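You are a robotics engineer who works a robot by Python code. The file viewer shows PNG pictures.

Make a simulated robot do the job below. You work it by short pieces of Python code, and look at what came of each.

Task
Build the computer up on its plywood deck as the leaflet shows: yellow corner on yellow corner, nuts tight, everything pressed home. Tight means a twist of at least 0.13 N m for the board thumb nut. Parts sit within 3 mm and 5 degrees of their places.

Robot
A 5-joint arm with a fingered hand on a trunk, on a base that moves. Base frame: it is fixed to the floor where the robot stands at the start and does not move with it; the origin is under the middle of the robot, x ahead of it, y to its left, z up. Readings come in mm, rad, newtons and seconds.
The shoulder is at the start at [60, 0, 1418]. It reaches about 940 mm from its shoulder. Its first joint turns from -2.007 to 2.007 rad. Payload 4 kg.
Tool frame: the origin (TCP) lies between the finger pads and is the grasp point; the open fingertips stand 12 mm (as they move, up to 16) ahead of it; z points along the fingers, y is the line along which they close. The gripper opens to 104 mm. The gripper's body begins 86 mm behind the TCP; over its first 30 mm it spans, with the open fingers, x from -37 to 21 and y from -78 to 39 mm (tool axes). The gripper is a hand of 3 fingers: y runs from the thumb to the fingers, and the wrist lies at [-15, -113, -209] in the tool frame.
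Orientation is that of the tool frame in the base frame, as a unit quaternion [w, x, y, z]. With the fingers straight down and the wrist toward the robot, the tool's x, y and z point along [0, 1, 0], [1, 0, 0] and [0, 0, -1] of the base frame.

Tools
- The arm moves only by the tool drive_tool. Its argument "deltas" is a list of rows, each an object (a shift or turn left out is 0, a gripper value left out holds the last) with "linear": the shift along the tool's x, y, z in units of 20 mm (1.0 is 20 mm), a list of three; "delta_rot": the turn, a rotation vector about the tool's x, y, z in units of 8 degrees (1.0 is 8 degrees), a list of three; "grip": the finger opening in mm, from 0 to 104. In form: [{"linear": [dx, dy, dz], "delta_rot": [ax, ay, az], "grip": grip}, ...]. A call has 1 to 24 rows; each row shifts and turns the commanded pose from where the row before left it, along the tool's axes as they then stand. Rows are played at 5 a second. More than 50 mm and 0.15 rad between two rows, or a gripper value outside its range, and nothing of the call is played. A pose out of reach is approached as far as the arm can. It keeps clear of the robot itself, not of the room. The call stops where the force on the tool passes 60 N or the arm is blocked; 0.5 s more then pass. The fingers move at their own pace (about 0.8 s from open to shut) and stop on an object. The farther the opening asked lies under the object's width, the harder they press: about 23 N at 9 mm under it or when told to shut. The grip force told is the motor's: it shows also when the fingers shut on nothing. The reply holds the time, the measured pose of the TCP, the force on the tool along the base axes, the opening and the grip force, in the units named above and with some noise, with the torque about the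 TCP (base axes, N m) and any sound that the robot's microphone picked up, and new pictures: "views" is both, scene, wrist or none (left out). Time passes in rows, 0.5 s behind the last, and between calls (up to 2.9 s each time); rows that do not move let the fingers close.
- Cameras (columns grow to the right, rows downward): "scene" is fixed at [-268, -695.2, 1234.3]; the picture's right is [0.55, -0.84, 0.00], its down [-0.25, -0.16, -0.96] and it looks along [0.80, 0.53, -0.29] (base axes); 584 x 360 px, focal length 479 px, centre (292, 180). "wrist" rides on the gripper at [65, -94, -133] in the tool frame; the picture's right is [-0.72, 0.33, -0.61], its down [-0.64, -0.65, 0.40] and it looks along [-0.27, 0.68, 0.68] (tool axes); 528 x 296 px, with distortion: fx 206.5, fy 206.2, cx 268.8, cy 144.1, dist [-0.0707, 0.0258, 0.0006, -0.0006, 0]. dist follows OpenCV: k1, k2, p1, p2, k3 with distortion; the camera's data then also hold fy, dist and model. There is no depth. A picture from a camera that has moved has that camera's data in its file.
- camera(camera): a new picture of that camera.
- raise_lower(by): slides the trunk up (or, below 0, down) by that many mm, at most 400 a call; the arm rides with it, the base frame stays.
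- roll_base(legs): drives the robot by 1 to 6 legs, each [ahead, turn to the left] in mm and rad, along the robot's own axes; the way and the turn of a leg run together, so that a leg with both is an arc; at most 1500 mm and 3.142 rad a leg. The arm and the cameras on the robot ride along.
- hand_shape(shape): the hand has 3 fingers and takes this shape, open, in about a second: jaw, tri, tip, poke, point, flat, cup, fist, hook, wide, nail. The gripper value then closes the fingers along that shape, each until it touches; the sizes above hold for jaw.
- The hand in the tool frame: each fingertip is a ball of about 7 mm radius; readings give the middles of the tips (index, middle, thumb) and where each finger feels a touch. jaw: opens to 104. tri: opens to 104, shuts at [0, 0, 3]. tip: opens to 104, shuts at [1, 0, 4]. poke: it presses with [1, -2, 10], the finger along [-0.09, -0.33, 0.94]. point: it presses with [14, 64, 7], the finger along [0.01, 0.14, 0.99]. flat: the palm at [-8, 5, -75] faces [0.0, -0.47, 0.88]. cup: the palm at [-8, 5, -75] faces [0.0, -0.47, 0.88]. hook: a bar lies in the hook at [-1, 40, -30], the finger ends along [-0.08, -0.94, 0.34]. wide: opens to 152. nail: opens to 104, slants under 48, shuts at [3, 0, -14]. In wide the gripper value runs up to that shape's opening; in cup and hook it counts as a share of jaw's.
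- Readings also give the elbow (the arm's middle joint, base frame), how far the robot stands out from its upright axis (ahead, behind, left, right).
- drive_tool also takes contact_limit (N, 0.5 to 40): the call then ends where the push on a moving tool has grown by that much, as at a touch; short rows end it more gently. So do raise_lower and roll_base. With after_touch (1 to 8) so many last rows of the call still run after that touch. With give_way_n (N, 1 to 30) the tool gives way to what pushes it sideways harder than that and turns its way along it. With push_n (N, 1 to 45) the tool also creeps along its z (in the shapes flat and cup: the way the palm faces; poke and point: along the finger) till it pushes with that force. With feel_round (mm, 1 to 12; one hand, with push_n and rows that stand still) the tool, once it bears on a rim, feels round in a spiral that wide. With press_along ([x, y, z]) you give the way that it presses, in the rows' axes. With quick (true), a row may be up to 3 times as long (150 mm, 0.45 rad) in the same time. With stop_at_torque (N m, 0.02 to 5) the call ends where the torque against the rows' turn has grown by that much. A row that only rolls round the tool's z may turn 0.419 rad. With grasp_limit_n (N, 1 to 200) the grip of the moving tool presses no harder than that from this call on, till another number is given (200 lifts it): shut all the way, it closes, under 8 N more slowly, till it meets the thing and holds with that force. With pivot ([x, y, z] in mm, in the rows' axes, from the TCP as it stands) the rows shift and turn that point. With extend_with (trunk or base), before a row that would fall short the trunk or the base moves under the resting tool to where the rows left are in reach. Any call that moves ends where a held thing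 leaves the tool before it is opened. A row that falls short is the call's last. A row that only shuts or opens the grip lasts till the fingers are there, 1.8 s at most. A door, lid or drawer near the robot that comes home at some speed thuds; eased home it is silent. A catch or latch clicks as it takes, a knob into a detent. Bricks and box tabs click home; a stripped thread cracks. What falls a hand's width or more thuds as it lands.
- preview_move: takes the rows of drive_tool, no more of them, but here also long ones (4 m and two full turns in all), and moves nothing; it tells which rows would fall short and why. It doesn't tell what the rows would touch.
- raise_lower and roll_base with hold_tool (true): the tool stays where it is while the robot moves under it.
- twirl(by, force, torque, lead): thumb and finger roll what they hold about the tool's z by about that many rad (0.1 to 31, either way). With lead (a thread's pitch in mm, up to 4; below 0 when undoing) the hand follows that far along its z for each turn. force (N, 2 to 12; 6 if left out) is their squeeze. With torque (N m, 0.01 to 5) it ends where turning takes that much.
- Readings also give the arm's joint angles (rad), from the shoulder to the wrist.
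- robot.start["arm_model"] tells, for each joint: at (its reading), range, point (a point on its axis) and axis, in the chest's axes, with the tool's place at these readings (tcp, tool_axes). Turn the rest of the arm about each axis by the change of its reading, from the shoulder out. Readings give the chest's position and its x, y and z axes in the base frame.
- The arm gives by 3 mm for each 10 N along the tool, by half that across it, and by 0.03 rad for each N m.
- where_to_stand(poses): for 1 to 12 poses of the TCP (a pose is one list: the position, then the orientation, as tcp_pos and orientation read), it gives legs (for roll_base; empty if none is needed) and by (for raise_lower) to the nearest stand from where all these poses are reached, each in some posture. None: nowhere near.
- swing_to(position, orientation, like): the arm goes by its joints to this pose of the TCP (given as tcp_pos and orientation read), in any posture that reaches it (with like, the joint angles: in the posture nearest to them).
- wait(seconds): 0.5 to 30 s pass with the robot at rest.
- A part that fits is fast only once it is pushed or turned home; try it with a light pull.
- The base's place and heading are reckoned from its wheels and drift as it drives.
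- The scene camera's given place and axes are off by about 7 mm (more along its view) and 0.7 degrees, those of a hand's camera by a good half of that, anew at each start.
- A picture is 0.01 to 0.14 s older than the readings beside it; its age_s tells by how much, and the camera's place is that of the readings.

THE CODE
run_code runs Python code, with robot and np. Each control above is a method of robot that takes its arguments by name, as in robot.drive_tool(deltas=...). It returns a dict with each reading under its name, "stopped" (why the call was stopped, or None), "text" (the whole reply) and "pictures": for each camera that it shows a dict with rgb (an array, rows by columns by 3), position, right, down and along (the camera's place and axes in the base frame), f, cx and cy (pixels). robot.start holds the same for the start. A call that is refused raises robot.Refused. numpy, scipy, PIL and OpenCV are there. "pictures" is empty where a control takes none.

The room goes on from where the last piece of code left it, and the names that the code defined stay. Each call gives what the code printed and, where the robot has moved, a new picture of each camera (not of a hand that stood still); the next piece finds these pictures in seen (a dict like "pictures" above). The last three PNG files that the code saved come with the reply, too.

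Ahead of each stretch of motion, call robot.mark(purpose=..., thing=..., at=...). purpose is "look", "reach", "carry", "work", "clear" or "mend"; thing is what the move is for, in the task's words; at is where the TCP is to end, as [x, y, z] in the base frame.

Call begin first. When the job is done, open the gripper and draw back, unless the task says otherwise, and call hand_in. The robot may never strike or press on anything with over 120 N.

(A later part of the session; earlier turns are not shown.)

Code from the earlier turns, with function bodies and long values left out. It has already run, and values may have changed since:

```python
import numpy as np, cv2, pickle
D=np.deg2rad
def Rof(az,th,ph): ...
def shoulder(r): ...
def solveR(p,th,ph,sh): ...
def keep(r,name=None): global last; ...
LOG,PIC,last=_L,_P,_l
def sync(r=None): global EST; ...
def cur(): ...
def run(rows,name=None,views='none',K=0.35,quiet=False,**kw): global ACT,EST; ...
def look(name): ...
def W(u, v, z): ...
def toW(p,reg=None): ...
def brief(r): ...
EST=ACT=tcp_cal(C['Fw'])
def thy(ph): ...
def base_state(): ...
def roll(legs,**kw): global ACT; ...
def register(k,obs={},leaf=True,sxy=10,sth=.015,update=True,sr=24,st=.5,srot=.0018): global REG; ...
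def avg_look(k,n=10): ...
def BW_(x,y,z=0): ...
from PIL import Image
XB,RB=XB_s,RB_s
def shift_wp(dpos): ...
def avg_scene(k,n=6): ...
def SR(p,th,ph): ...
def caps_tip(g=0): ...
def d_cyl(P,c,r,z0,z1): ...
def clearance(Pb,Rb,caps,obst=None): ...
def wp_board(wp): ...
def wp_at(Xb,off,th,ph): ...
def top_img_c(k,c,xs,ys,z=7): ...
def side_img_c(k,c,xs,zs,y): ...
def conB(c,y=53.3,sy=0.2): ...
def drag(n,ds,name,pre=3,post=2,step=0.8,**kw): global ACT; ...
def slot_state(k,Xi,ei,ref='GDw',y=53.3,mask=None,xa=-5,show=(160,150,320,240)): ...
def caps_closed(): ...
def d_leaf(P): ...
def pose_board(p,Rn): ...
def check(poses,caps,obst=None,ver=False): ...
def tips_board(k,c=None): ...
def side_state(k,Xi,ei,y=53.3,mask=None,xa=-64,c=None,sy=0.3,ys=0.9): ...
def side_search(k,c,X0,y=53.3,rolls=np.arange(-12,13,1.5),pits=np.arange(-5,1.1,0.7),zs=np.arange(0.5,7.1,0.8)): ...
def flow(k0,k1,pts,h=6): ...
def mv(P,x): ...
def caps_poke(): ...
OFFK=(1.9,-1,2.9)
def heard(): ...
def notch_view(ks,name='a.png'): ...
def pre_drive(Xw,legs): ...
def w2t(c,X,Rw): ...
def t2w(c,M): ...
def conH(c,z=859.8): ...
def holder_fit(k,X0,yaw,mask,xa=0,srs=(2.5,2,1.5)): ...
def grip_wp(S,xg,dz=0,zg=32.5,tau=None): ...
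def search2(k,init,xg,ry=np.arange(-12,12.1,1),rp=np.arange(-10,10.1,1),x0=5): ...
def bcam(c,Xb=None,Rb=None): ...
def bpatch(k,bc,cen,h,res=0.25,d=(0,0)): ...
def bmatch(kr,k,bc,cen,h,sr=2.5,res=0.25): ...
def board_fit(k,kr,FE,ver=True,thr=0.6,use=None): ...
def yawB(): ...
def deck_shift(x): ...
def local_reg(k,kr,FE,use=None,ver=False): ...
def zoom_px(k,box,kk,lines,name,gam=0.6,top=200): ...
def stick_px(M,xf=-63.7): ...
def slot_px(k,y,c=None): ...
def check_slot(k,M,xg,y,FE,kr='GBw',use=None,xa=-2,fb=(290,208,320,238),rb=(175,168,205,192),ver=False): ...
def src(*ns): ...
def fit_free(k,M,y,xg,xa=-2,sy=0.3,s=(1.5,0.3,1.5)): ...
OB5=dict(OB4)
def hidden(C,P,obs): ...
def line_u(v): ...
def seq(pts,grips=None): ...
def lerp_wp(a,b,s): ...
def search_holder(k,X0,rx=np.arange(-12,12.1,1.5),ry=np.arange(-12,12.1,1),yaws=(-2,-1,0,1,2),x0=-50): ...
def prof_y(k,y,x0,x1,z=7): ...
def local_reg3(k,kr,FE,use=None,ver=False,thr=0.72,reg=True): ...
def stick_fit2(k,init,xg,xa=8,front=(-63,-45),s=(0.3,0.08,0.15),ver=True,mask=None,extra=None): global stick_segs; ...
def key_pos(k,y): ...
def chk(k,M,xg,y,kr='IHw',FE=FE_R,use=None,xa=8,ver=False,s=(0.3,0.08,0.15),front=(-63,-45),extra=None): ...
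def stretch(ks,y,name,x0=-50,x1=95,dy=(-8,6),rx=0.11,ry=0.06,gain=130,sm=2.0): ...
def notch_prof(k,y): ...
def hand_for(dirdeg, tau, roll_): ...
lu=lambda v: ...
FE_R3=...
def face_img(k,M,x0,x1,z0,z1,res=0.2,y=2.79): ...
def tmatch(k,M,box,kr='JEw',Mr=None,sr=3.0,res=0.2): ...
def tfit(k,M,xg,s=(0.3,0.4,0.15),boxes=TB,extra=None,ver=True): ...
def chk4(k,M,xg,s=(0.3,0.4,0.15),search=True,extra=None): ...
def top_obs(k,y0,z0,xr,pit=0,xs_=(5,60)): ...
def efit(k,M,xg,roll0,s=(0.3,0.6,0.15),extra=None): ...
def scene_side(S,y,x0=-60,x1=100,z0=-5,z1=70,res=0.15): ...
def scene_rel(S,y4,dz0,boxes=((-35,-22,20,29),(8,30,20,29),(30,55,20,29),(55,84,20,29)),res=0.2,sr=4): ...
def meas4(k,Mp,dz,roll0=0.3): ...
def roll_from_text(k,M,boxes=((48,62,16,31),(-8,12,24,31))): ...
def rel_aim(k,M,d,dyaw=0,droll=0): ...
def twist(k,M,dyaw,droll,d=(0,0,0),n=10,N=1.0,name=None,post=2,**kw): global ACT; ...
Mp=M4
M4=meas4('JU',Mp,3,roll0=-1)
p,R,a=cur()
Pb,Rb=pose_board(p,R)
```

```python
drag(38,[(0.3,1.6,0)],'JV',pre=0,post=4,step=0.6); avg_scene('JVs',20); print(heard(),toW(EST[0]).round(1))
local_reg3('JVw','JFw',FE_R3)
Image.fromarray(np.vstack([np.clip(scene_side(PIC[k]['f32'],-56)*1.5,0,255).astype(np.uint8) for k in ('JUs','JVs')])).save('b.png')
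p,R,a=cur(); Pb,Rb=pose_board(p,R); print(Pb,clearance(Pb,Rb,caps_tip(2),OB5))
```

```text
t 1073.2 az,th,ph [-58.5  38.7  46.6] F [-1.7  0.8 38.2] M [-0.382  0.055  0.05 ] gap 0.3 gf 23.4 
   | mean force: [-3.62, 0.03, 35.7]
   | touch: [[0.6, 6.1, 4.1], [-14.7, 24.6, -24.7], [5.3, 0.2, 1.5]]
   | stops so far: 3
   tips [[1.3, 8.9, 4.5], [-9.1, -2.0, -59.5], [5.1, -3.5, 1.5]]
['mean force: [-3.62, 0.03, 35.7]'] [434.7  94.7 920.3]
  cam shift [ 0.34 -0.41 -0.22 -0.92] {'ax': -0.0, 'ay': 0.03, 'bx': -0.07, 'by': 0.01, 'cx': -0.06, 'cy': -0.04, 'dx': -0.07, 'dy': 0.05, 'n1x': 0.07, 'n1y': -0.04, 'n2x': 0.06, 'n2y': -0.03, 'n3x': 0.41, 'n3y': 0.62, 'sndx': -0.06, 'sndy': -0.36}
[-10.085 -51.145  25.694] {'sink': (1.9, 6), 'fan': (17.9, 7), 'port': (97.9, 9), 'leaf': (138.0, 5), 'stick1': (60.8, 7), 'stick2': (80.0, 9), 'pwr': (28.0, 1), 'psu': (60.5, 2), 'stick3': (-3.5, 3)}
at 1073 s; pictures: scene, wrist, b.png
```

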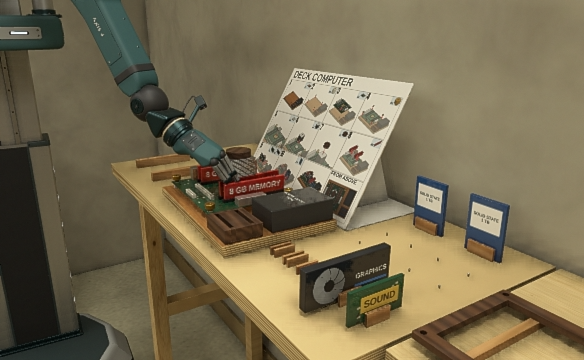

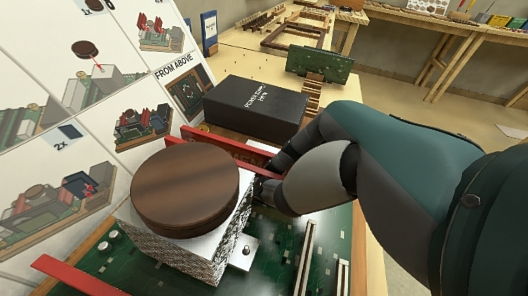

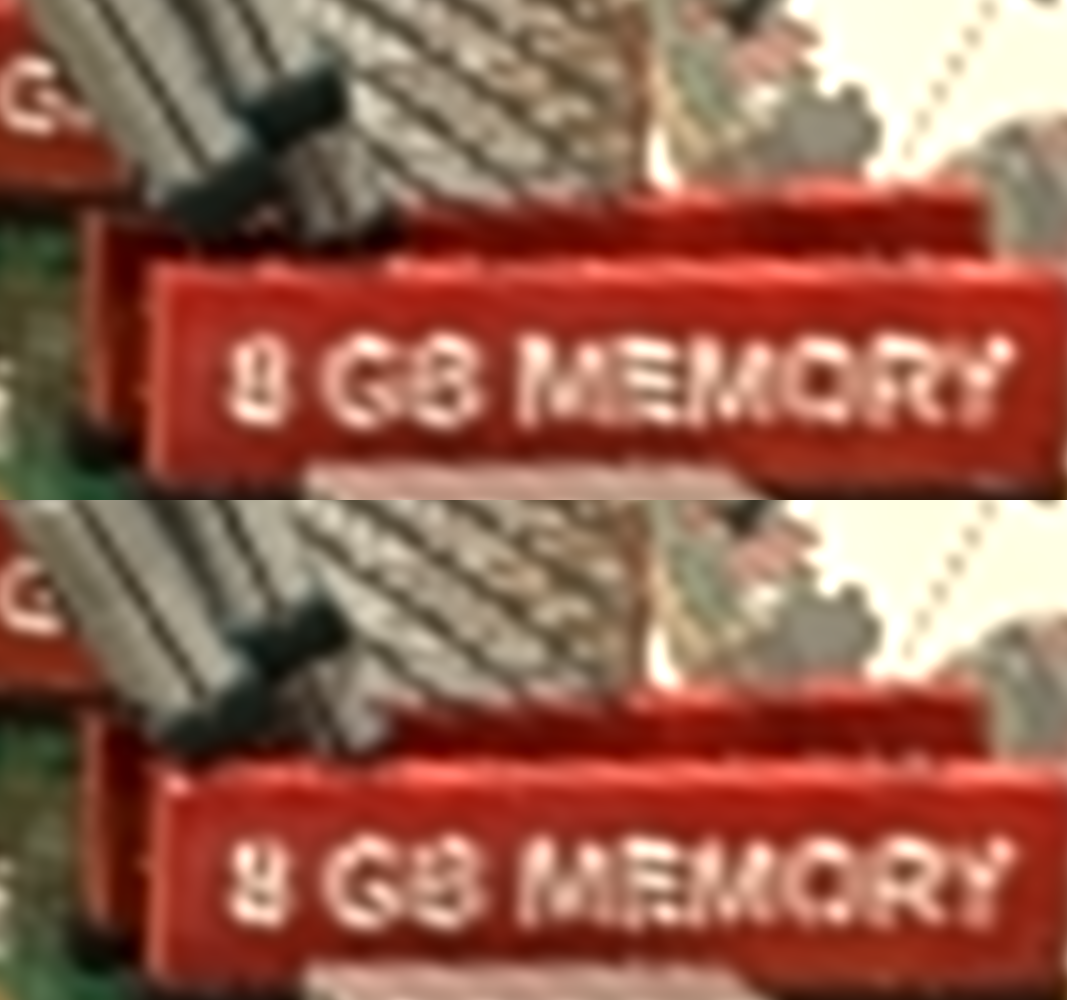

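```python
robot.mark(purpose='clear',thing='memory stick',at=[float(x) for x in shift_wp((0,0,85))[0]])
p,R,an=cur(); db=shift_wp((-0.3,-5.2,10.5))[0]-p
r=robot.drive_tool(deltas=[dict(linear=[float(x) for x in R.T@db/4/20]) for i in range(4)]); keep(r); brief(r); sync(); ACT=EST
drag(2,[(-0.2,-2.2,0)],'JW',pre=0,post=3,step=1.1,grasp_limit_n=8); avg_scene('JWs',20); print(heard(),toW(EST[0]).round(1))
local_reg3('JWw','JFw',FE_R3)
Image.fromarray(np.vstack([np.clip(scene_side(PIC[k]['f32'],-56)*1.5,0,255).astype(np.uint8) for k in ('JVs','JWs')])).save('b.png')
p,R,a=cur(); Pb,Rb=pose_board(p,R); print(Pb,clearance(Pb,Rb,caps_tip(2),OB5)); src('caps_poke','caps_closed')
```

```text
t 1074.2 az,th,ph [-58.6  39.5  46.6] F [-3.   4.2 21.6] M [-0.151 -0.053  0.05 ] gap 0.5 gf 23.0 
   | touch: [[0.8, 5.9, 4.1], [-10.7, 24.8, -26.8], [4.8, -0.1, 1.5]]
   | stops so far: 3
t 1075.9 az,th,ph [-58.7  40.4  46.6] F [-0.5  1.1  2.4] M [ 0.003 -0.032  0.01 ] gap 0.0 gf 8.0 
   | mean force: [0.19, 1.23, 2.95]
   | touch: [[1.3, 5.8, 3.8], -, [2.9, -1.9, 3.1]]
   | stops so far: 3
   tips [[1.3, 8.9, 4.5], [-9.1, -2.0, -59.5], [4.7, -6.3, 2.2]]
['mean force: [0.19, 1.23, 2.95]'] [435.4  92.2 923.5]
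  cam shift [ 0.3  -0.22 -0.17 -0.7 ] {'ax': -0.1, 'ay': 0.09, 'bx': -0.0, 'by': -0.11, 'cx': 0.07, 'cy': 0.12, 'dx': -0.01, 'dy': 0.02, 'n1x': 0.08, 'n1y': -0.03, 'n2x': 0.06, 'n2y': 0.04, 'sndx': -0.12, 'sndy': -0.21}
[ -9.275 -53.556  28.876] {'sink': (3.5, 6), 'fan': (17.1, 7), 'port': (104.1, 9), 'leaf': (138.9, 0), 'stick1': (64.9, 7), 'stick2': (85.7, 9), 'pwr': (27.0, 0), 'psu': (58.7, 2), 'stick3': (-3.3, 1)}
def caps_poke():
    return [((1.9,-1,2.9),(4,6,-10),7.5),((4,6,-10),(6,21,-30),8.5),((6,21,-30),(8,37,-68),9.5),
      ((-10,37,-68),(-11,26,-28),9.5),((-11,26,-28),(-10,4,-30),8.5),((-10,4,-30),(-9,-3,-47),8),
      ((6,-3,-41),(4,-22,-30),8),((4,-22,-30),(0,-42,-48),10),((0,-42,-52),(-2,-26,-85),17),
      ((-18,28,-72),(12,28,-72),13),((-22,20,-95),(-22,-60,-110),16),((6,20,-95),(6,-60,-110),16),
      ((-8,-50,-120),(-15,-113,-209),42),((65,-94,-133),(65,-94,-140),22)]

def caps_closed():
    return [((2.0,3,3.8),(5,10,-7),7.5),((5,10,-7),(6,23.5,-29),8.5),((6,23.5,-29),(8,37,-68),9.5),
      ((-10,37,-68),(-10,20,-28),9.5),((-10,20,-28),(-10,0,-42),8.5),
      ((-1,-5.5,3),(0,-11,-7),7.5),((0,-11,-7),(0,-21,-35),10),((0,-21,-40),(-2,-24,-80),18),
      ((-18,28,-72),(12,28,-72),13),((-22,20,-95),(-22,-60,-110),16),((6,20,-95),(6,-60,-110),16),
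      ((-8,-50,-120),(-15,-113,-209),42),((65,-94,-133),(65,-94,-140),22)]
at 1076 s; pictures: scene, wrist, b.png
```

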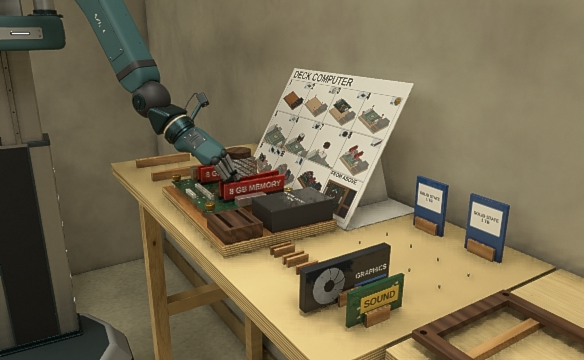

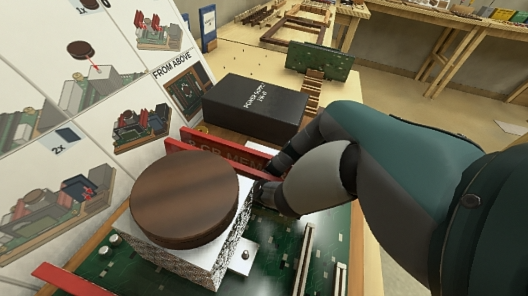

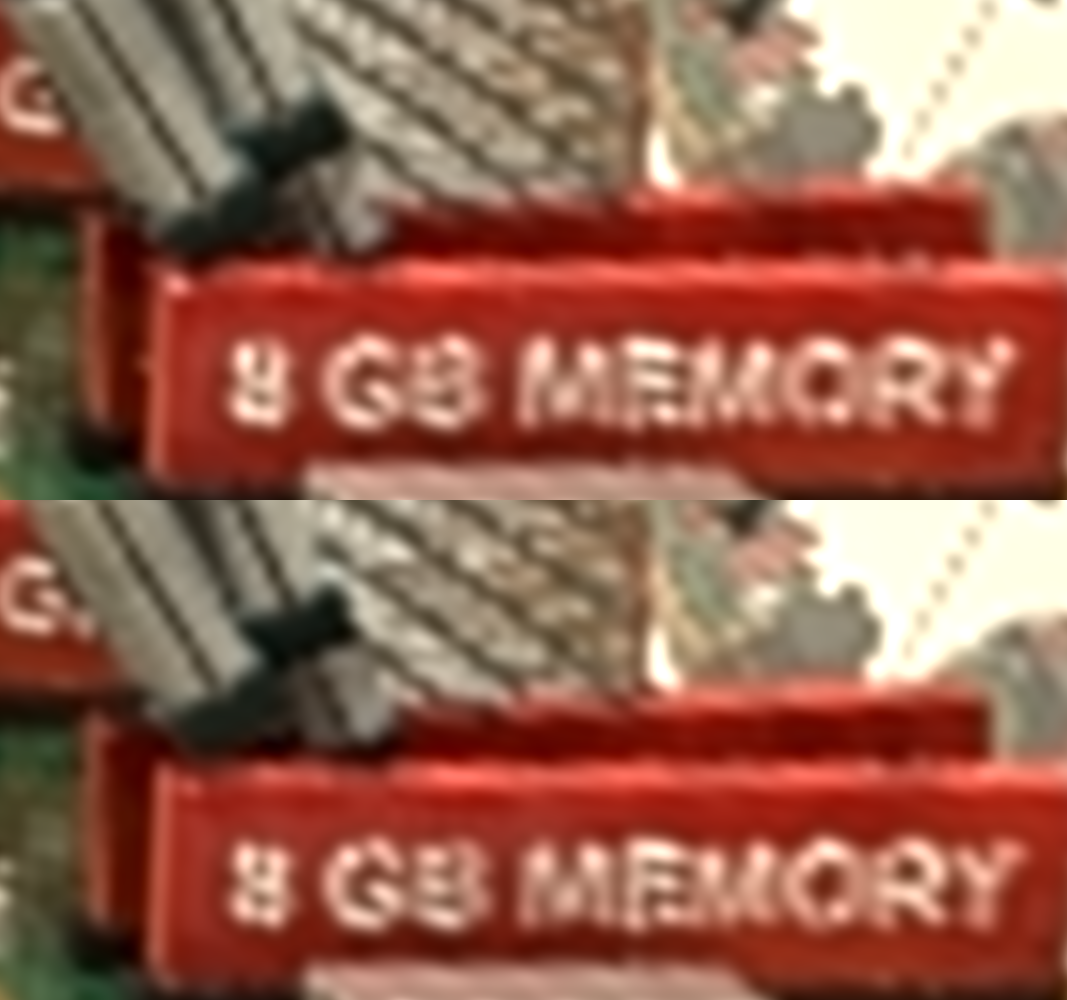

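```python
from PIL import Image
print(list(PIC.keys())[-6:])
Image.fromarray(PIC['JWw']['rgb']).resize((1056*1,592),Image.LANCZOS).save('a.png')
Image.fromarray(PIC['JWs']['rgb']).resize((1168,720),Image.LANCZOS).save('b.png')
p,R,a=cur(); print(p,np.rad2deg(a), pose_board(p,R))
print(OB5)
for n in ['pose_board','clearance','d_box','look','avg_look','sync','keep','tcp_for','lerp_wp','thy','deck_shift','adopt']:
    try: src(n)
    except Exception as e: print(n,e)
```

```text
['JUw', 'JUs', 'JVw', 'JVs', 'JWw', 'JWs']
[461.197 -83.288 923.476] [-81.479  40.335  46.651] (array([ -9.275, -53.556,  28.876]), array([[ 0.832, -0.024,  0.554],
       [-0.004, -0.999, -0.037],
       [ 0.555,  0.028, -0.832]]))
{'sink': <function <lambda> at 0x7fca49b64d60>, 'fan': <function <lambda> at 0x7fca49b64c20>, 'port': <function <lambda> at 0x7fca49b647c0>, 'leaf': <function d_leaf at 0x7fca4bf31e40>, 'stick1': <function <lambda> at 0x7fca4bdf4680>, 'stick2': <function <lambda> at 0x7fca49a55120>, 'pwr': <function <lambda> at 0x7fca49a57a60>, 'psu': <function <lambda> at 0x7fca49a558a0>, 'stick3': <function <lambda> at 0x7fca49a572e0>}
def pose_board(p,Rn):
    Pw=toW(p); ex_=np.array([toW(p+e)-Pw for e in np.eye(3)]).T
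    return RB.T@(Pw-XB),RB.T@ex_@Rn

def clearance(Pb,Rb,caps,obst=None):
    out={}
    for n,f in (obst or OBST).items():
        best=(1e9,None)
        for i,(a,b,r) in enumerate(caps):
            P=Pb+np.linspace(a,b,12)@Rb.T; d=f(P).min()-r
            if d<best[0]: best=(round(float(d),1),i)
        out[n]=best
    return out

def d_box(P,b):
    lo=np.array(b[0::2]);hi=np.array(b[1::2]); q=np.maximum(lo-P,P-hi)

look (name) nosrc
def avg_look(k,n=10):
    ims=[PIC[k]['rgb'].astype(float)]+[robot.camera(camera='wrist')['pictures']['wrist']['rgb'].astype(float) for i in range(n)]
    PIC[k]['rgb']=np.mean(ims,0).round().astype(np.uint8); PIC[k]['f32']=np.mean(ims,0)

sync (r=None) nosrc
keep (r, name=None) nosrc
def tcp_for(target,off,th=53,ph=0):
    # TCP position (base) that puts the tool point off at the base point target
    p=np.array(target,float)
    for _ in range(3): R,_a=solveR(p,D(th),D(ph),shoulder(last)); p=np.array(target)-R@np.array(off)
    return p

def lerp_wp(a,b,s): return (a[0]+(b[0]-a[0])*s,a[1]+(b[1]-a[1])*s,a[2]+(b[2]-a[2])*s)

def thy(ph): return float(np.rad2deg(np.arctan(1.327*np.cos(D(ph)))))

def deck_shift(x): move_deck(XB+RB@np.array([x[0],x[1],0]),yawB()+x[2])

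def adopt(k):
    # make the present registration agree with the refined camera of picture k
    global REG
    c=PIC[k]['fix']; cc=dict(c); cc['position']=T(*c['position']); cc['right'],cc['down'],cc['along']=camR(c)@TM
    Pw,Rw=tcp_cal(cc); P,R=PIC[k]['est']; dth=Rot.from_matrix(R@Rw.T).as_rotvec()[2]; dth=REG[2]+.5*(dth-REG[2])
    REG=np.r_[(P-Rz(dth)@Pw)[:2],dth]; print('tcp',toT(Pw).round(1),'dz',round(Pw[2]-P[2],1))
at 1076 s; pictures: a.png, b.png
```

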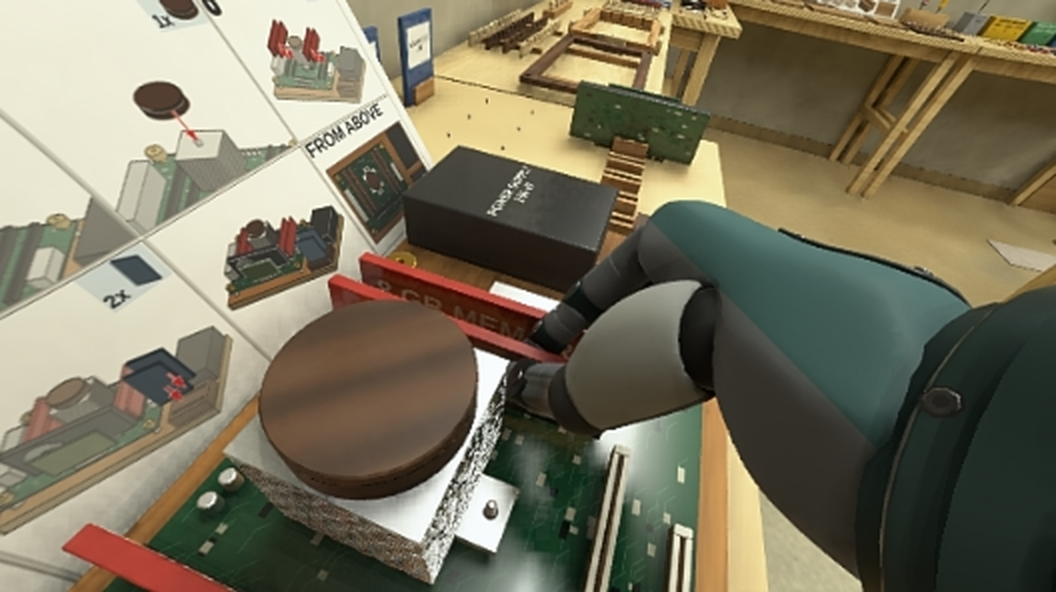

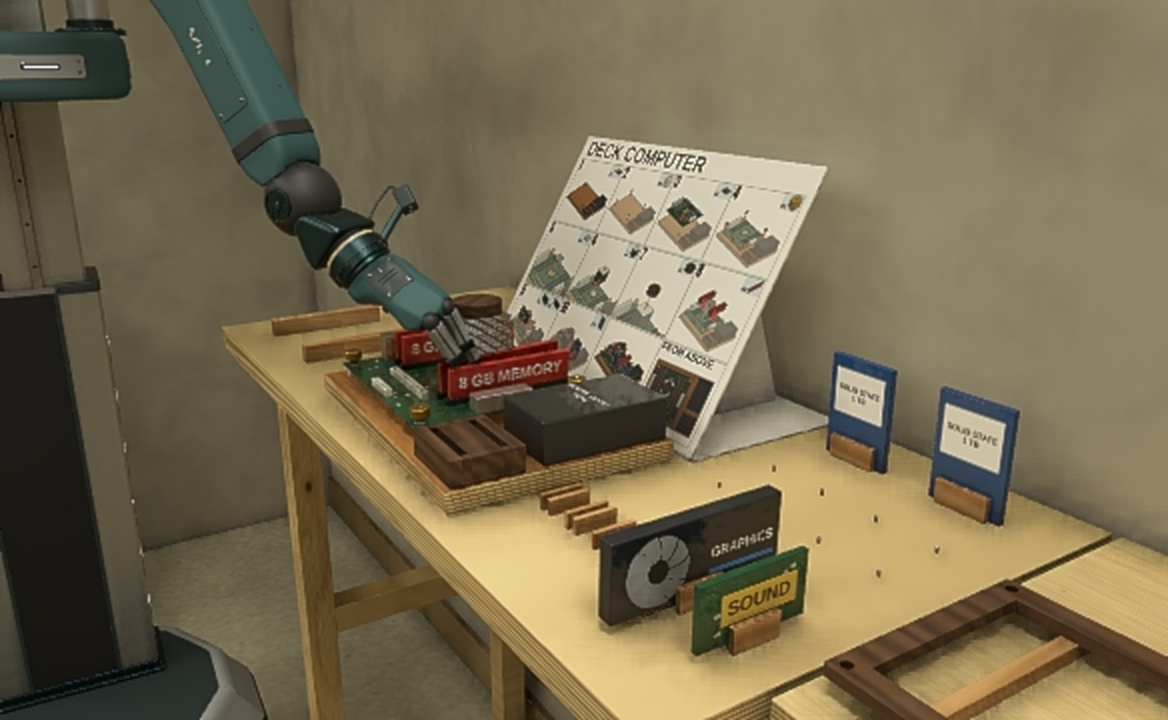

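```python
p,R,a=cur(); th0,ph0=np.rad2deg(a[1:])
steps=[(0,0,1.2),(0,0,2.5),(0,0,4.5),(-0.5,0,7),(-1,0,10),(-2,0,14),(-3,0,20),(-4,-1,30),(-2,-2,44),(4,-3,60),(14,-3,74),(28,-2,84),(42,0,88),(52,0,89)]
grips=[0,5,5,5,5,8,10,12,14,16,18,20,20,20]
fr=[0,0,0,0,0,0,0,0,0.0,0.1,0.25,0.45,0.65,0.8]
pts=[(shift_wp(d)[0],th0+(33-th0)*f,ph0+(-15-ph0)*f*0.55) for d,f in zip(steps,fr)]
rows,poses=seq(pts,grips)
for i,(ps,g) in enumerate(zip(poses,grips)):
    Pb,Rb=pose_board(*ps); cl=clearance(Pb,Rb,caps_tip(g),OB5); print(i,Pb.round(0),{k:v for k,v in cl.items() if v[0]<15}, np.round(rows[i]['linear'],2),np.round(rows[i]['delta_rot'],2))
# candidate poke poses
for x in (62,70,78):
  for th,ph in [(33,-15),(33,0),(33,15),(38,0),(38,20),(30,30),(42,0)]:
    w=wp_at((x,-54,42+5.2),OFFK,th,ph); Rn=SR(*w); Pb,Rb=pose_board(w[0],Rn); cl=clearance(Pb,Rb,caps_poke(),OB5)
    print(x,th,ph,'finger',(Rb@np.array([-0.09,-0.33,0.94])).round(2),{k:v for k,v in cl.items() if v[0]<15})
```

```text
0 [ -9. -54.  30.] {'sink': (4.3, 6), 'stick3': (-1.8, 1)} [ 0.03  0.   -0.05] [ 0. -0. -0.]
1 [ -9. -54.  31.] {'sink': (2.2, 6), 'stick3': (-3.2, 1)} [ 0.04  0.   -0.05] [0. 0. 0.]
2 [ -9. -54.  33.] {'sink': (2.2, 6), 'stick3': (-2.2, 1)} [ 0.06  0.   -0.08] [0. 0. 0.]
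3 [-10. -54.  36.] {'sink': (2.4, 6), 'stick3': (-0.4, 1)} [ 0.05  0.   -0.12] [-0. -0.  0.]
4 [-10. -54.  39.] {'sink': (2.7, 6), 'stick3': (0.9, 0)} [ 0.06  0.   -0.14] [-0. -0.  0.]
5 [-11. -54.  43.] {'sink': (2.2, 6), 'stick3': (1.2, 0)} [ 0.07  0.01 -0.19] [-0.   -0.    0.01]
6 [-12. -54.  49.] {'sink': (2.2, 6), 'stick3': (4.1, 0)} [ 0.12  0.01 -0.28] [-0.   -0.    0.01]
7 [-13. -55.  59.] {'sink': (2.9, 6), 'stick3': (12.3, 0)} [ 0.24  0.07 -0.44] [-0.01 -0.    0.01]
8 [-11. -56.  73.] {'sink': (5.6, 6), 'fan': (14.3, 6)} [ 0.47  0.07 -0.52] [ 0.01  0.   -0.01]
9 [ -5. -57.  89.] {'sink': (14.7, 5), 'fan': (13.6, 6)} [ 0.69  0.06 -0.5 ] [-0.04 -0.2  -0.42]
10 [  5. -57. 103.] {} [ 0.79  0.05 -0.33] [-0.06 -0.3  -0.64]
11 [ 19. -56. 113.] {} [ 0.85  0.07 -0.09] [-0.09 -0.41 -0.86]
12 [ 33. -54. 117.] {} [0.72 0.07 0.13] [-0.11 -0.41 -0.86]
13 [ 43. -54. 118.] {} [0.45 0.16 0.15] [-0.1  -0.32 -0.63]
62 33 -15 finger [-0.2  -0.23 -0.95] {'sink': (-7.4, 7), 'fan': (-15.0, 7), 'stick3': (13.7, 0)}
62 33 0 finger [-0.06 -0.07 -1.  ] {'sink': (-6.7, 7), 'fan': (-15.2, 7), 'stick3': (13.7, 0)}
62 33 15 finger [ 0.11  0.07 -0.99] {'sink': (-6.2, 7), 'fan': (-15.2, 7), 'stick3': (13.7, 0)}
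62 38 0 finger [-0.12 -0.   -0.99] {'sink': (-3.6, 7), 'fan': (-11.2, 7), 'stick3': (13.7, 0)}
62 38 20 finger [ 0.11  0.18 -0.98] {'sink': (-2.9, 7), 'fan': (-11.3, 7), 'stick3': (13.7, 0)}
62 30 30 finger [ 0.32  0.14 -0.94] {'sink': (-7.6, 7), 'fan': (-18.6, 8), 'stick3': (13.7, 0)}
62 42 0 finger [-0.16  0.05 -0.99] {'sink': (-1.2, 7), 'fan': (-8.2, 7), 'stick3': (13.7, 0)}
70 33 -15 finger [-0.2  -0.23 -0.95] {'sink': (-6.7, 7), 'fan': (-14.3, 8), 'stick3': (13.7, 0)}
70 33 0 finger [-0.06 -0.07 -1.  ] {'sink': (-6.1, 7), 'fan': (-14.7, 8), 'stick3': (13.7, 0)}
70 33 15 finger [ 0.11  0.07 -0.99] {'sink': (-5.8, 7), 'fan': (-15.2, 8), 'stick3': (13.7, 0)}
70 38 0 finger [-0.12 -0.   -0.99] {'sink': (-2.9, 7), 'fan': (-10.0, 7), 'stick3': (13.7, 0)}
70 38 20 finger [ 0.11  0.18 -0.98] {'sink': (-2.5, 7), 'fan': (-10.4, 8), 'stick3': (13.7, 0)}
70 30 30 finger [ 0.32  0.14 -0.94] {'sink': (-7.5, 7), 'fan': (-18.6, 8), 'stick3': (13.7, 0)}
70 42 0 finger [-0.16  0.05 -0.99] {'sink': (-0.2, 7), 'fan': (-6.2, 8), 'stick3': (13.7, 0)}
78 33 -15 finger [-0.2  -0.23 -0.95] {'sink': (-3.1, 7), 'fan': (-14.3, 8), 'stick3': (13.7, 0)}
78 33 0 finger [-0.06 -0.07 -1.  ] {'sink': (-2.9, 7), 'fan': (-14.7, 8), 'stick3': (13.7, 0)}
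78 33 15 finger [ 0.11  0.07 -0.99] {'sink': (-2.7, 7), 'fan': (-15.2, 8), 'stick3': (13.7, 0)}
78 38 0 finger [-0.12 -0.   -0.99] {'sink': (0.8, 7), 'fan': (-9.9, 8), 'stick3': (13.7, 0)}
78 38 20 finger [ 0.11  0.18 -0.98] {'sink': (1.0, 7), 'fan': (-10.4, 8), 'stick3': (13.7, 0)}
78 30 30 finger [ 0.32  0.14 -0.94] {'sink': (-5.0, 7), 'fan': (-18.6, 8), 'stick3': (13.7, 0)}
78 42 0 finger [-0.16  0.05 -0.99] {'sink': (3.6, 7), 'fan': (-6.2, 8), 'stick3': (13.7, 0)}
at 1076 s; pictures: none, as the robot has not moved
```

```python
res=[]
for x in (58,66,74,82):
  for th in range(25,85,5):
    for ph in range(-70,75,10):
      try:
        w=wp_at((x,-54,37.7+5.2),OFFK,th,ph); Rn=SR(*w)
      except Exception as e: continue
      Pb,Rb=pose_board(w[0],Rn); cl=clearance(Pb,Rb,caps_poke(),OB5)
      f=Rb@np.array([-0.09,-0.33,0.94]); m=min(cl.items(),key=lambda kv:kv[1][0])
      res.append((x,th,ph,np.round(f,2),round(np.rad2deg(np.arccos(-f[2])),0),m))
for r_ in sorted([r_ for r_ in res if r_[5][1][0]>3],key=lambda r_:r_[4])[:40]: print(r_)
print('pinch')
for x in (70,76,82):
  for ph in (30,38,46,54):
    th=thy(ph); w=wp_at((x,-53.5,37.7-3),np.array([2,0,3.5]),th,ph); Rn=SR(*w); Pb,Rb=pose_board(w[0],Rn); cl=clearance(Pb,Rb,caps_tip(4),OB5)
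    print(x,ph,round(th,1),'y-axis',Rb[:,1].round(2),{k:v for k,v in cl.items() if v[0]<12})
```

```text
(82, 55, 0, array([-0.31,  0.21, -0.93]), np.float64(22.0), ('fan', (6.0, 8)))
(82, 55, 10, array([-0.2 ,  0.31, -0.93]), np.float64(22.0), ('fan', (5.7, 8)))
(82, 55, -10, array([-0.4 ,  0.1 , -0.91]), np.float64(24.0), ('fan', (6.3, 8)))
(82, 55, 20, array([-0.07,  0.39, -0.92]), np.float64(24.0), ('fan', (5.4, 8)))
(58, 60, 0, array([-0.35,  0.28, -0.89]), np.float64(27.0), ('fan', (3.7, 8)))
(58, 60, 10, array([-0.24,  0.38, -0.89]), np.float64(27.0), ('fan', (3.4, 8)))
(66, 60, 0, array([-0.35,  0.28, -0.89]), np.float64(27.0), ('fan', (5.2, 8)))
(66, 60, 10, array([-0.24,  0.38, -0.89]), np.float64(27.0), ('fan', (4.9, 8)))
(74, 60, 0, array([-0.36,  0.28, -0.89]), np.float64(27.0), ('fan', (7.9, 8)))
(74, 60, 10, array([-0.24,  0.38, -0.89]), np.float64(27.0), ('fan', (7.5, 8)))
(82, 55, 30, array([ 0.06,  0.45, -0.89]), np.float64(27.0), ('fan', (5.1, 8)))
(82, 60, 0, array([-0.36,  0.27, -0.89]), np.float64(27.0), ('fan', (11.8, 8)))
(82, 60, 10, array([-0.25,  0.37, -0.89]), np.float64(27.0), ('fan', (11.5, 8)))
(58, 60, 20, array([-0.11,  0.46, -0.88]), np.float64(28.0), ('fan', (3.2, 8)))
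(66, 60, 20, array([-0.12,  0.46, -0.88]), np.float64(28.0), ('fan', (4.6, 8)))
(74, 60, 20, array([-0.12,  0.45, -0.88]), np.float64(28.0), ('fan', (7.2, 8)))
(82, 55, -20, array([-0.47, -0.03, -0.88]), np.float64(28.0), ('fan', (6.6, 8)))
(82, 60, 20, array([-0.12,  0.45, -0.88]), np.float64(28.0), ('stick3', (10.9, 0)))
(58, 60, -10, array([-0.45,  0.17, -0.88]), np.float64(29.0), ('fan', (4.0, 8)))
(66, 60, -10, array([-0.45,  0.16, -0.88]), np.float64(29.0), ('fan', (5.5, 8)))
(74, 60, -10, array([-0.45,  0.16, -0.88]), np.float64(29.0), ('fan', (8.2, 8)))
(82, 60, -10, array([-0.45,  0.16, -0.88]), np.float64(29.0), ('fan', (12.1, 8)))
(66, 60, 30, array([ 0.02,  0.51, -0.86]), np.float64(31.0), ('fan', (4.3, 8)))
(74, 60, 30, array([ 0.02,  0.51, -0.86]), np.float64(31.0), ('fan', (7.0, 8)))
(82, 60, 30, array([ 0.01,  0.51, -0.86]), np.float64(31.0), ('stick3', (10.4, 0)))
(58, 60, -20, array([-0.52,  0.04, -0.85]), np.float64(32.0), ('fan', (4.2, 8)))
(58, 65, 0, array([-0.4 ,  0.34, -0.85]), np.float64(32.0), ('fan', (8.1, 8)))
(58, 65, 10, array([-0.29,  0.44, -0.85]), np.float64(32.0), ('fan', (7.8, 8)))
(66, 60, -20, array([-0.52,  0.04, -0.85]), np.float64(32.0), ('fan', (5.7, 8)))
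(66, 65, 0, array([-0.4 ,  0.34, -0.85]), np.float64(32.0), ('fan', (10.2, 8)))
(66, 65, 10, array([-0.29,  0.44, -0.85]), np.float64(32.0), ('fan', (9.9, 8)))
(74, 60, -20, array([-0.52,  0.03, -0.85]), np.float64(32.0), ('fan', (8.4, 8)))
(74, 65, 0, array([-0.41,  0.33, -0.85]), np.float64(32.0), ('stick3', (11.6, 0)))
(74, 65, 10, array([-0.29,  0.43, -0.85]), np.float64(32.0), ('stick3', (11.0, 0)))
(82, 55, 40, array([ 0.2 ,  0.49, -0.85]), np.float64(32.0), ('fan', (4.9, 8)))
(82, 60, -20, array([-0.52,  0.03, -0.85]), np.float64(32.0), ('stick3', (12.3, 0)))
(82, 65, 0, array([-0.41,  0.33, -0.85]), np.float64(32.0), ('stick3', (11.7, 0)))
(82, 65, 10, array([-0.3 ,  0.43, -0.85]), np.float64(32.0), ('stick3', (11.0, 0)))
(58, 65, -10, array([-0.5 ,  0.23, -0.84]), np.float64(33.0), ('sink', (8.1, 7)))
(58, 65, 20, array([-0.16,  0.51, -0.84]), np.float64(33.0), ('fan', (7.6, 8)))
pinch
70 30 49.0 y-axis [ 0.27 -0.96 -0.  ] {'sink': (-7.4, 7), 'fan': (-1.4, 7), 'stick3': (0.6, 1)}
70 38 46.3 y-axis [ 0.17 -0.99 -0.  ] {'sink': (-9.8, 7), 'fan': (-4.8, 7), 'stick3': (0.2, 1)}
70 46 42.7 y-axis [ 0.07 -1.   -0.  ] {'sink': (-13.0, 7), 'fan': (-9.5, 7), 'stick3': (-0.1, 1)}
70 54 38.0 y-axis [-0.03 -1.   -0.  ] {'sink': (-16.1, 7), 'fan': (-15.2, 7), 'stick3': (-0.3, 1)}
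76 30 49.0 y-axis [ 0.28 -0.96 -0.  ] {'sink': (-6.4, 7), 'fan': (2.1, 7), 'stick3': (0.6, 1)}
76 38 46.3 y-axis [ 0.17 -0.98 -0.  ] {'sink': (-9.3, 7), 'fan': (-1.8, 7), 'stick3': (0.2, 1)}
76 46 42.7 y-axis [ 0.07 -1.   -0.  ] {'sink': (-12.9, 7), 'fan': (-7.0, 7), 'stick3': (-0.1, 1)}
76 54 38.0 y-axis [-0.02 -1.   -0.  ] {'sink': (-16.0, 7), 'fan': (-13.4, 7), 'stick3': (-0.3, 1)}
82 30 49.0 y-axis [ 0.28 -0.96 -0.  ] {'sink': (-3.0, 7), 'fan': (5.9, 7), 'stick3': (0.6, 1)}
82 38 46.3 y-axis [ 0.18 -0.98 -0.  ] {'sink': (-6.2, 7), 'fan': (1.7, 7), 'stick3': (0.2, 1)}
82 46 42.7 y-axis [ 0.08 -1.   -0.  ] {'sink': (-10.0, 7), 'fan': (-3.9, 7), 'stick3': (-0.1, 1)}
82 54 38.0 y-axis [-0.01 -1.   -0.  ] {'sink': (-15.2, 7), 'fan': (-11.2, 7), 'stick3': (-0.3, 1)}
at 1076 s; pictures: none, as the robot has not moved
```

```python
import inspect
p,R,a=cur()
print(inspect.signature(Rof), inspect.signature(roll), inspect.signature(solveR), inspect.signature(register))
print(np.round(Rof(*a)-R,3))
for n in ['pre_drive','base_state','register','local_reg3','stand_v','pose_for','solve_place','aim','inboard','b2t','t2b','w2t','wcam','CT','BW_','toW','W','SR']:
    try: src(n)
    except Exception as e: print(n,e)
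for al in (-20,-10,-3,5):
  for th in (33,40,47):
    Rw=Rof(D(al),D(th),0); Rb=RB.T@Rw
    for x in (70,80):
        Pb=np.array([x,-53.5,37.7+7])-Rb@OFFK; cl=clearance(Pb,Rb,caps_poke(),OB5)
        print(al,th,x,(Rb@np.array([-0.09,-0.33,0.94])).round(2),{k:v for k,v in cl.items() if v[0]<20})
```

```text
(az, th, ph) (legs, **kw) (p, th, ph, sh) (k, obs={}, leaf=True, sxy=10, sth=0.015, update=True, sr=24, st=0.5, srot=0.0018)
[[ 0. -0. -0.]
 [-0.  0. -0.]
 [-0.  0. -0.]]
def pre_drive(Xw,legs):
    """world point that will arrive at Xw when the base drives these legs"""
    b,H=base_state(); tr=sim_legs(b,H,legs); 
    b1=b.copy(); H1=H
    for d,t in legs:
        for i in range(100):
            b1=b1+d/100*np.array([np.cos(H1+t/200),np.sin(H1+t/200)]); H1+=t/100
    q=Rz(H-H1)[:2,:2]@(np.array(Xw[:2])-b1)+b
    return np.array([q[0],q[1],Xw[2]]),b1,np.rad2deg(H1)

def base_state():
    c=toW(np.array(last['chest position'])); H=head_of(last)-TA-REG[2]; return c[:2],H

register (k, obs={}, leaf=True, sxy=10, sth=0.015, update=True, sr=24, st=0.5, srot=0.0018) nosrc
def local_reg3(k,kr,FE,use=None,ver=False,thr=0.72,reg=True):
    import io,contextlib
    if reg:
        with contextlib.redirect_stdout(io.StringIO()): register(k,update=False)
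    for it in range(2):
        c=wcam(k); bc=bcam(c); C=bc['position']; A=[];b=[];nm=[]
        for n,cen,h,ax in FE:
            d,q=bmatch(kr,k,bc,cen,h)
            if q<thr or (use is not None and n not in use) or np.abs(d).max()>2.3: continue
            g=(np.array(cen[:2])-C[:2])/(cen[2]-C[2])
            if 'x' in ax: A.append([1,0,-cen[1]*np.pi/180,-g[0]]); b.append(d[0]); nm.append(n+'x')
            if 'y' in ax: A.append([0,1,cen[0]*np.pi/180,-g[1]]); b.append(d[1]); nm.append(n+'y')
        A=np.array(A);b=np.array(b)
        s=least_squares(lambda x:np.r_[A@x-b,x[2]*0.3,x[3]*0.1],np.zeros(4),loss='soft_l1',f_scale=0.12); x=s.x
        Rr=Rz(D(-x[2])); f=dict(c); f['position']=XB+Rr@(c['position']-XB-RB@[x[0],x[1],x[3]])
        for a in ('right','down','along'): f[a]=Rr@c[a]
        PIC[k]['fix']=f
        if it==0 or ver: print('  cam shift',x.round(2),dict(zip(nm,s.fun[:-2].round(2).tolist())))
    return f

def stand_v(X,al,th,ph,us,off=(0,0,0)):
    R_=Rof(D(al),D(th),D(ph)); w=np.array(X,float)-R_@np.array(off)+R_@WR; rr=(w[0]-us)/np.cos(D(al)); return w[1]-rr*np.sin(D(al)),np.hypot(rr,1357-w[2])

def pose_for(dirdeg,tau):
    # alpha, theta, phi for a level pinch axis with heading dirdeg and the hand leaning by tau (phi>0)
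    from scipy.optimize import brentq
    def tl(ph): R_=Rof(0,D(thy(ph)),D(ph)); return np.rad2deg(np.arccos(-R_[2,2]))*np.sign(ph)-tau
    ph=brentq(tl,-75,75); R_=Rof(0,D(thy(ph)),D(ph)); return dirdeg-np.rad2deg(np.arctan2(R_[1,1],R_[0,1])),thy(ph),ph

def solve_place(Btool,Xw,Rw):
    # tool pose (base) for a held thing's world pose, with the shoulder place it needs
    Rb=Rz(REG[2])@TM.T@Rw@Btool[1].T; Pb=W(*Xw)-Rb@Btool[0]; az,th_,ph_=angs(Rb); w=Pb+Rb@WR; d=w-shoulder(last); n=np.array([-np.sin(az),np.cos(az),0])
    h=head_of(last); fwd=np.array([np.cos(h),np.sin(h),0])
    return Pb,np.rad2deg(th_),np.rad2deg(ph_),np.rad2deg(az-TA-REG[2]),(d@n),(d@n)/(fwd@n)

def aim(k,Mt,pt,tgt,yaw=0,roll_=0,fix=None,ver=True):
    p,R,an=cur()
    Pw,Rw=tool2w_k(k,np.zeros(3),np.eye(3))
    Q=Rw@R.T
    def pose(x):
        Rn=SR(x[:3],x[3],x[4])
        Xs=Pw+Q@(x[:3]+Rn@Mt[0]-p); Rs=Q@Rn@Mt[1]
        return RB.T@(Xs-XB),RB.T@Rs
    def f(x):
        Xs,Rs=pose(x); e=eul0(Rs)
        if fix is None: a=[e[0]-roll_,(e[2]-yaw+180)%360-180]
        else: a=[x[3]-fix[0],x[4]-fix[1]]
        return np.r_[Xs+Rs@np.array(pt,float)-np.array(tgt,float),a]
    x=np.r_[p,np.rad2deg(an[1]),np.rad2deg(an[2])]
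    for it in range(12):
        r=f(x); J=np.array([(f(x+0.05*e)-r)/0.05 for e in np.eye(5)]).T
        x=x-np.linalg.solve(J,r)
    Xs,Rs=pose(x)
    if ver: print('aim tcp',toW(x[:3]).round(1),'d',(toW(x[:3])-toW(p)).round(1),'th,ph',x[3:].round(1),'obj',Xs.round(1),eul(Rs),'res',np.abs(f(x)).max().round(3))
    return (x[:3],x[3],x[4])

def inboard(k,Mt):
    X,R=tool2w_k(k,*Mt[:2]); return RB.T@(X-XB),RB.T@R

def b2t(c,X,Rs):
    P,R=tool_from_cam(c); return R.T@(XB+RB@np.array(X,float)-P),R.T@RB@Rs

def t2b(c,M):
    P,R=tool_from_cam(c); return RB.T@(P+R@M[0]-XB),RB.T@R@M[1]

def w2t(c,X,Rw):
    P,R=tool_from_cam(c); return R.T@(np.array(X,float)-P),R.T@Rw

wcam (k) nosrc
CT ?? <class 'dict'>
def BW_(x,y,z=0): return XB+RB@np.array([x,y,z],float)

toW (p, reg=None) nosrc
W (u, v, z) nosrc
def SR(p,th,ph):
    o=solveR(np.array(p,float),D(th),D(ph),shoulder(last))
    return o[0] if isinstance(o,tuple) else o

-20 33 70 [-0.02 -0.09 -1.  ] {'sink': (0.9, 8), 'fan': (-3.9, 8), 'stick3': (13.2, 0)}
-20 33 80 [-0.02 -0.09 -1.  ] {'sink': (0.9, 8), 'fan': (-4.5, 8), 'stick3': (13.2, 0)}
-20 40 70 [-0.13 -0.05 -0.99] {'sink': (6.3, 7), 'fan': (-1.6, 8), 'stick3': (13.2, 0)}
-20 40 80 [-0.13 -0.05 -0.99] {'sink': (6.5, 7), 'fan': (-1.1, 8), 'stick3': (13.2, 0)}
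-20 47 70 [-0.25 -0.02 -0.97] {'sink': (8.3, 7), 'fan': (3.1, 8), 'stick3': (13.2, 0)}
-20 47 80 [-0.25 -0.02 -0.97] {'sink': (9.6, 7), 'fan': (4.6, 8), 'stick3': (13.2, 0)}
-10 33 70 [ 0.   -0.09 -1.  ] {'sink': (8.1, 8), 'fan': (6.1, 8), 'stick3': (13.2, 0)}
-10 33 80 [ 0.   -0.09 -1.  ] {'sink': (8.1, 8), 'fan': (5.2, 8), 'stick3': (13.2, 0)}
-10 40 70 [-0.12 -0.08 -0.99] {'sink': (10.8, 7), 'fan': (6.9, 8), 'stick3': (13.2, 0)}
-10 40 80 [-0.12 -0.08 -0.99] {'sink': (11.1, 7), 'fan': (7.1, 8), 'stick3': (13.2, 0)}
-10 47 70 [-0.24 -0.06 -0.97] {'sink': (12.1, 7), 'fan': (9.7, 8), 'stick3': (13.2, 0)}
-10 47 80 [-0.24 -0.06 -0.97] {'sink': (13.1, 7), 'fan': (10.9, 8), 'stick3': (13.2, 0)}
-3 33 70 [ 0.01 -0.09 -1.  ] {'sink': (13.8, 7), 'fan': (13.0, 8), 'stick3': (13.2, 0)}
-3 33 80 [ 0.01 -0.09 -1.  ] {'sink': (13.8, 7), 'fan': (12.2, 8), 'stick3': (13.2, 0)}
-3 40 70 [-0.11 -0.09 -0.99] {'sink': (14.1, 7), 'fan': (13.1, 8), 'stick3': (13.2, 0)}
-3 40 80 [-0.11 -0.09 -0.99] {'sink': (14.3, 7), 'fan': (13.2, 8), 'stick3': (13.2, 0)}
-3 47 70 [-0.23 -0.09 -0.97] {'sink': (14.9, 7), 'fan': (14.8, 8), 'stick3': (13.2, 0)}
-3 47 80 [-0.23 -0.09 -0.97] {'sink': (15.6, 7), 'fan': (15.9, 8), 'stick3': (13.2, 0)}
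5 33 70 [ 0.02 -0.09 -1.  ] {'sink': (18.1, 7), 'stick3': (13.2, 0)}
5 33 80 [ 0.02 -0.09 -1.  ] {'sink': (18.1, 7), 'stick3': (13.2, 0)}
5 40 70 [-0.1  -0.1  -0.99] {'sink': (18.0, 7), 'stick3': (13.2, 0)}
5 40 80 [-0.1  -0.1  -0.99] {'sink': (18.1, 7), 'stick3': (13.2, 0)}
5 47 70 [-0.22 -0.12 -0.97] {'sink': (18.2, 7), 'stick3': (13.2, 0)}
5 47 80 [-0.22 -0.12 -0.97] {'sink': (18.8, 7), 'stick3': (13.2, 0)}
at 1076 s; pictures: none, as the robot has not moved
```

```python
p,R,a=cur(); th0,ph0=np.rad2deg(a[1:])
steps=[(0,0,1.2),(0,0.3,2.5),(0,0.5,4.5),(-0.5,0.5,7),(-1,0.3,10),(-2,0,14),(-3,-0.3,20),(-5,-1,30),(-7,-2,44),(-9,-2,62),(-11,2,82),(-14,14,100),(-18,36,114),(-22,64,122),(-25,92,126),(-27,114,127),(-28,126,127)]
grips=[0,5,5,5,5,8,10,12,14,18,22,26,30,30,30,30,30]
fr=[0]*9+[0.04,0.14,0.3,0.48,0.66,0.82,0.94,1]
pts=[(shift_wp(d)[0],th0+(42-th0)*f,ph0+(0-ph0)*f) for d,f in zip(steps,fr)]
rows,poses=seq(pts,grips)
ok=True
for i,(ps,g) in enumerate(zip(poses,grips)):
    Pb,Rb=pose_board(*ps); cl=clearance(Pb,Rb,caps_tip(g),OB5); print(i,Pb.round(0),{k:v for k,v in cl.items() if v[0]<15}, round(np.linalg.norm(rows[i]['linear'])*20),round(np.linalg.norm(rows[i]['delta_rot'])*8,1))
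    if np.linalg.norm(rows[i]['delta_rot'])*8>8.5: ok=False
print(ok)
if ok:
    robot.mark(purpose='clear',thing='memory stick',at=[float(x) for x in pts[-1][0]])
    run(rows,'KA',grasp_limit_n=1)
    print(heard())
    avg_scene('KAs',8)
    Image.fromarray(np.clip(scene_side(PIC['KAs']['f32'],-56),0,255).astype(np.uint8)).save('a.png')
```

```text
0 [ -9. -54.  30.] {'sink': (4.3, 6), 'stick3': (-1.8, 1)} 1 0.0
1 [ -9. -53.  31.] {'sink': (1.9, 6), 'stick3': (-2.9, 1)} 1 0.0
2 [ -9. -53.  33.] {'sink': (1.8, 6), 'stick3': (-1.8, 1)} 2 0.0
3 [-10. -53.  36.] {'sink': (2.0, 6), 'stick3': (-0.1, 1)} 3 0.0
4 [-10. -53.  39.] {'sink': (2.5, 6), 'stick3': (1.2, 0)} 3 0.0
5 [-11. -54.  43.] {'sink': (2.2, 6), 'stick3': (1.2, 0)} 4 0.1
6 [-12. -54.  49.] {'sink': (2.4, 6), 'stick3': (3.9, 0)} 6 0.1
7 [-14. -55.  59.] {'sink': (3.7, 6), 'stick3': (12.3, 0)} 10 0.2
8 [-16. -56.  73.] {'sink': (8.0, 5)} 14 0.2
9 [-18. -56.  91.] {} 18 1.8
10 [-20. -52. 111.] {} 20 4.8
11 [-23. -40. 129.] {} 22 7.8
12 [-27. -18. 143.] {} 26 9.1
13 [-31.  10. 151.] {} 29 9.4
14 [-34.  38. 155.] {} 28 8.7
15 [-36.  60. 156.] {} 22 6.6
16 [-37.  72. 156.] {} 12 3.4
False
at 1076 s; pictures: none, as the robot has not moved
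```

```python
fr=[0]*9+[0.05,0.18,0.33,0.48,0.63,0.78,0.91,1]
pts=[(shift_wp(d)[0],th0+(42-th0)*f,ph0+(0-ph0)*f) for d,f in zip(steps,fr)]
rows,poses=seq(pts,grips)
mx=max(np.linalg.norm(r_['delta_rot'])*8 for r_ in rows); print(mx); check(poses[8:],caps_tip(25),OB5)
if mx<8.5:
    robot.mark(purpose='clear',thing='memory stick',at=[float(x) for x in pts[-1][0]])
    run(rows,'KA',grasp_limit_n=1)
    print(heard())
    avg_scene('KAs',8)
    Image.fromarray(np.clip(scene_side(PIC['KAs']['f32'],-56),0,255).astype(np.uint8)).save('a.png')
```

```text
8.181107451987643
clearance {'sink': (3.6, 5, 0), 'fan': (14.3, 6, 0), 'port': (114.1, 5, 8), 'leaf': (166.2, 5, 0), 'stick1': (79.5, 6, 0), 'stick2': (99.3, 7, 0), 'pwr': (53.2, 0, 0), 'psu': (70.3, 0, 0), 'stick3': (25.8, 0, 0)}
t 1079.8 az,th,ph [-52.1  42.   -0. ] F [0.1 0.7 0.5] M [ 0.    0.   -0.02] gap 28.3 gf 0.1 
   | stops so far: 3
   rows 17 est [ 413.7  219.  1050.2] meas-cmd [ 0.2 -1.3 -0.9] [-0.03  0.08 -0.06] tips [[-0.4, 22.2, 4.0], [-7.5, -4.0, -46.5], [-0.9, -23.2, 3.0]]
[]
at 1080 s; pictures: scene, wrist, a.png
```

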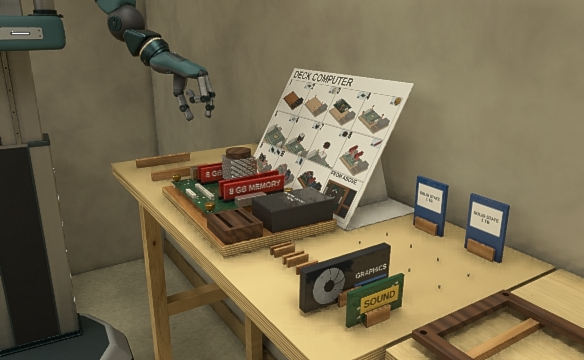

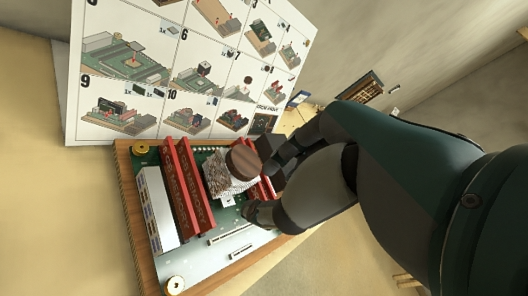

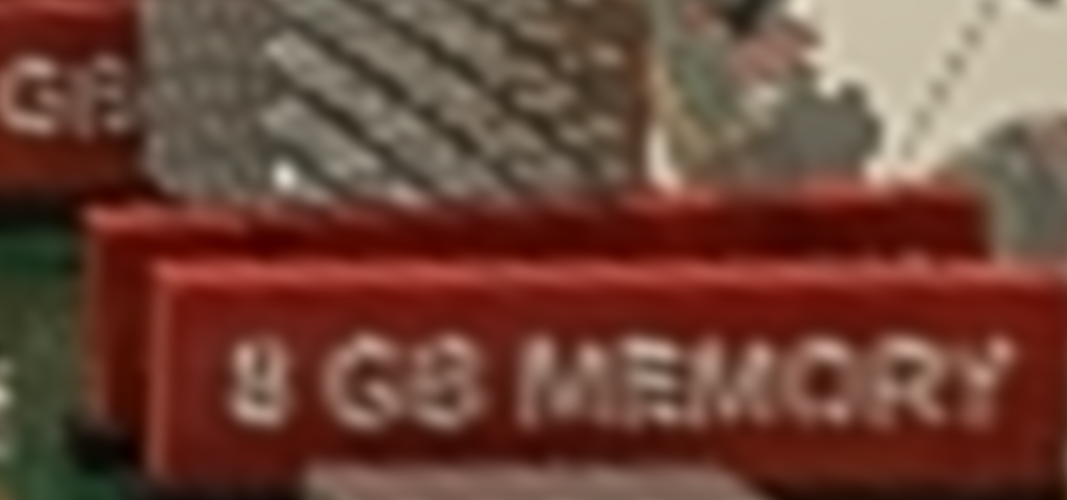

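```python
register('KA'+'w'); ACT=EST
b,H=base_state(); print(b,np.rad2deg(H), toW(shoulder(last)))
Xp=BW_(72,-53.5,42); print(Xp)
robot.mark(purpose='reach',thing='memory stick',at=[float(x) for x in W(*Xp)])
r=keep(robot.hand_shape(shape='poke')); brief(r); sync()
sv=toW(shoulder(last))[1]; d=(sv-(Xp[1]-17))/abs(np.sin(H)); print(d)
roll([[float(d),0.0]]); sync(); ACT=EST
look('KB'); avg_look('KBw',8)
b,H=base_state(); print(b,np.rad2deg(H), toW(shoulder(last)))
```

```text
reg KAw leaf 86 drift [-3. -1.] 0.22 extra [-0.92  0.43  0.49] [ 1.1 -0.4  2.1] rms 0.07 []
   tcp [ 414.6  218.5 1050.2] shoulder [  33.1  688.  1357.7] H -94.48
[ 38.004 747.848] -94.47527296562815 [  33.122  688.046 1357.7  ]
[516.578  88.317 936.6  ]
t 1081.4 az,th,ph [-52.4  42.2   0.1] F [-0.5  0.2  0.1] M [-0.01  0.05  0.02] gap 0.0 gf 0.0 
   | stops so far: 3
618.5787067845735
t 1084.9 az,th,ph [-52.5  42.1   0.1] F [ 1.3  0.3 -0.3] M [-0.054 -0.001 -0.03 ] gap 0.0 gf 0.0 
   | stops so far: 3
   base [-10.3 130.3] H -94.64 shoulder [ -15.3   70.5 1357.5] tcp [ 365.3 -401.5 1049.3] [539.0, 286.0, 448.0, 326.0]
[-10.294 130.32 ] -94.6367185121559 [ -15.343   70.533 1357.536]
at 1085 s; pictures: scene, wrist
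```

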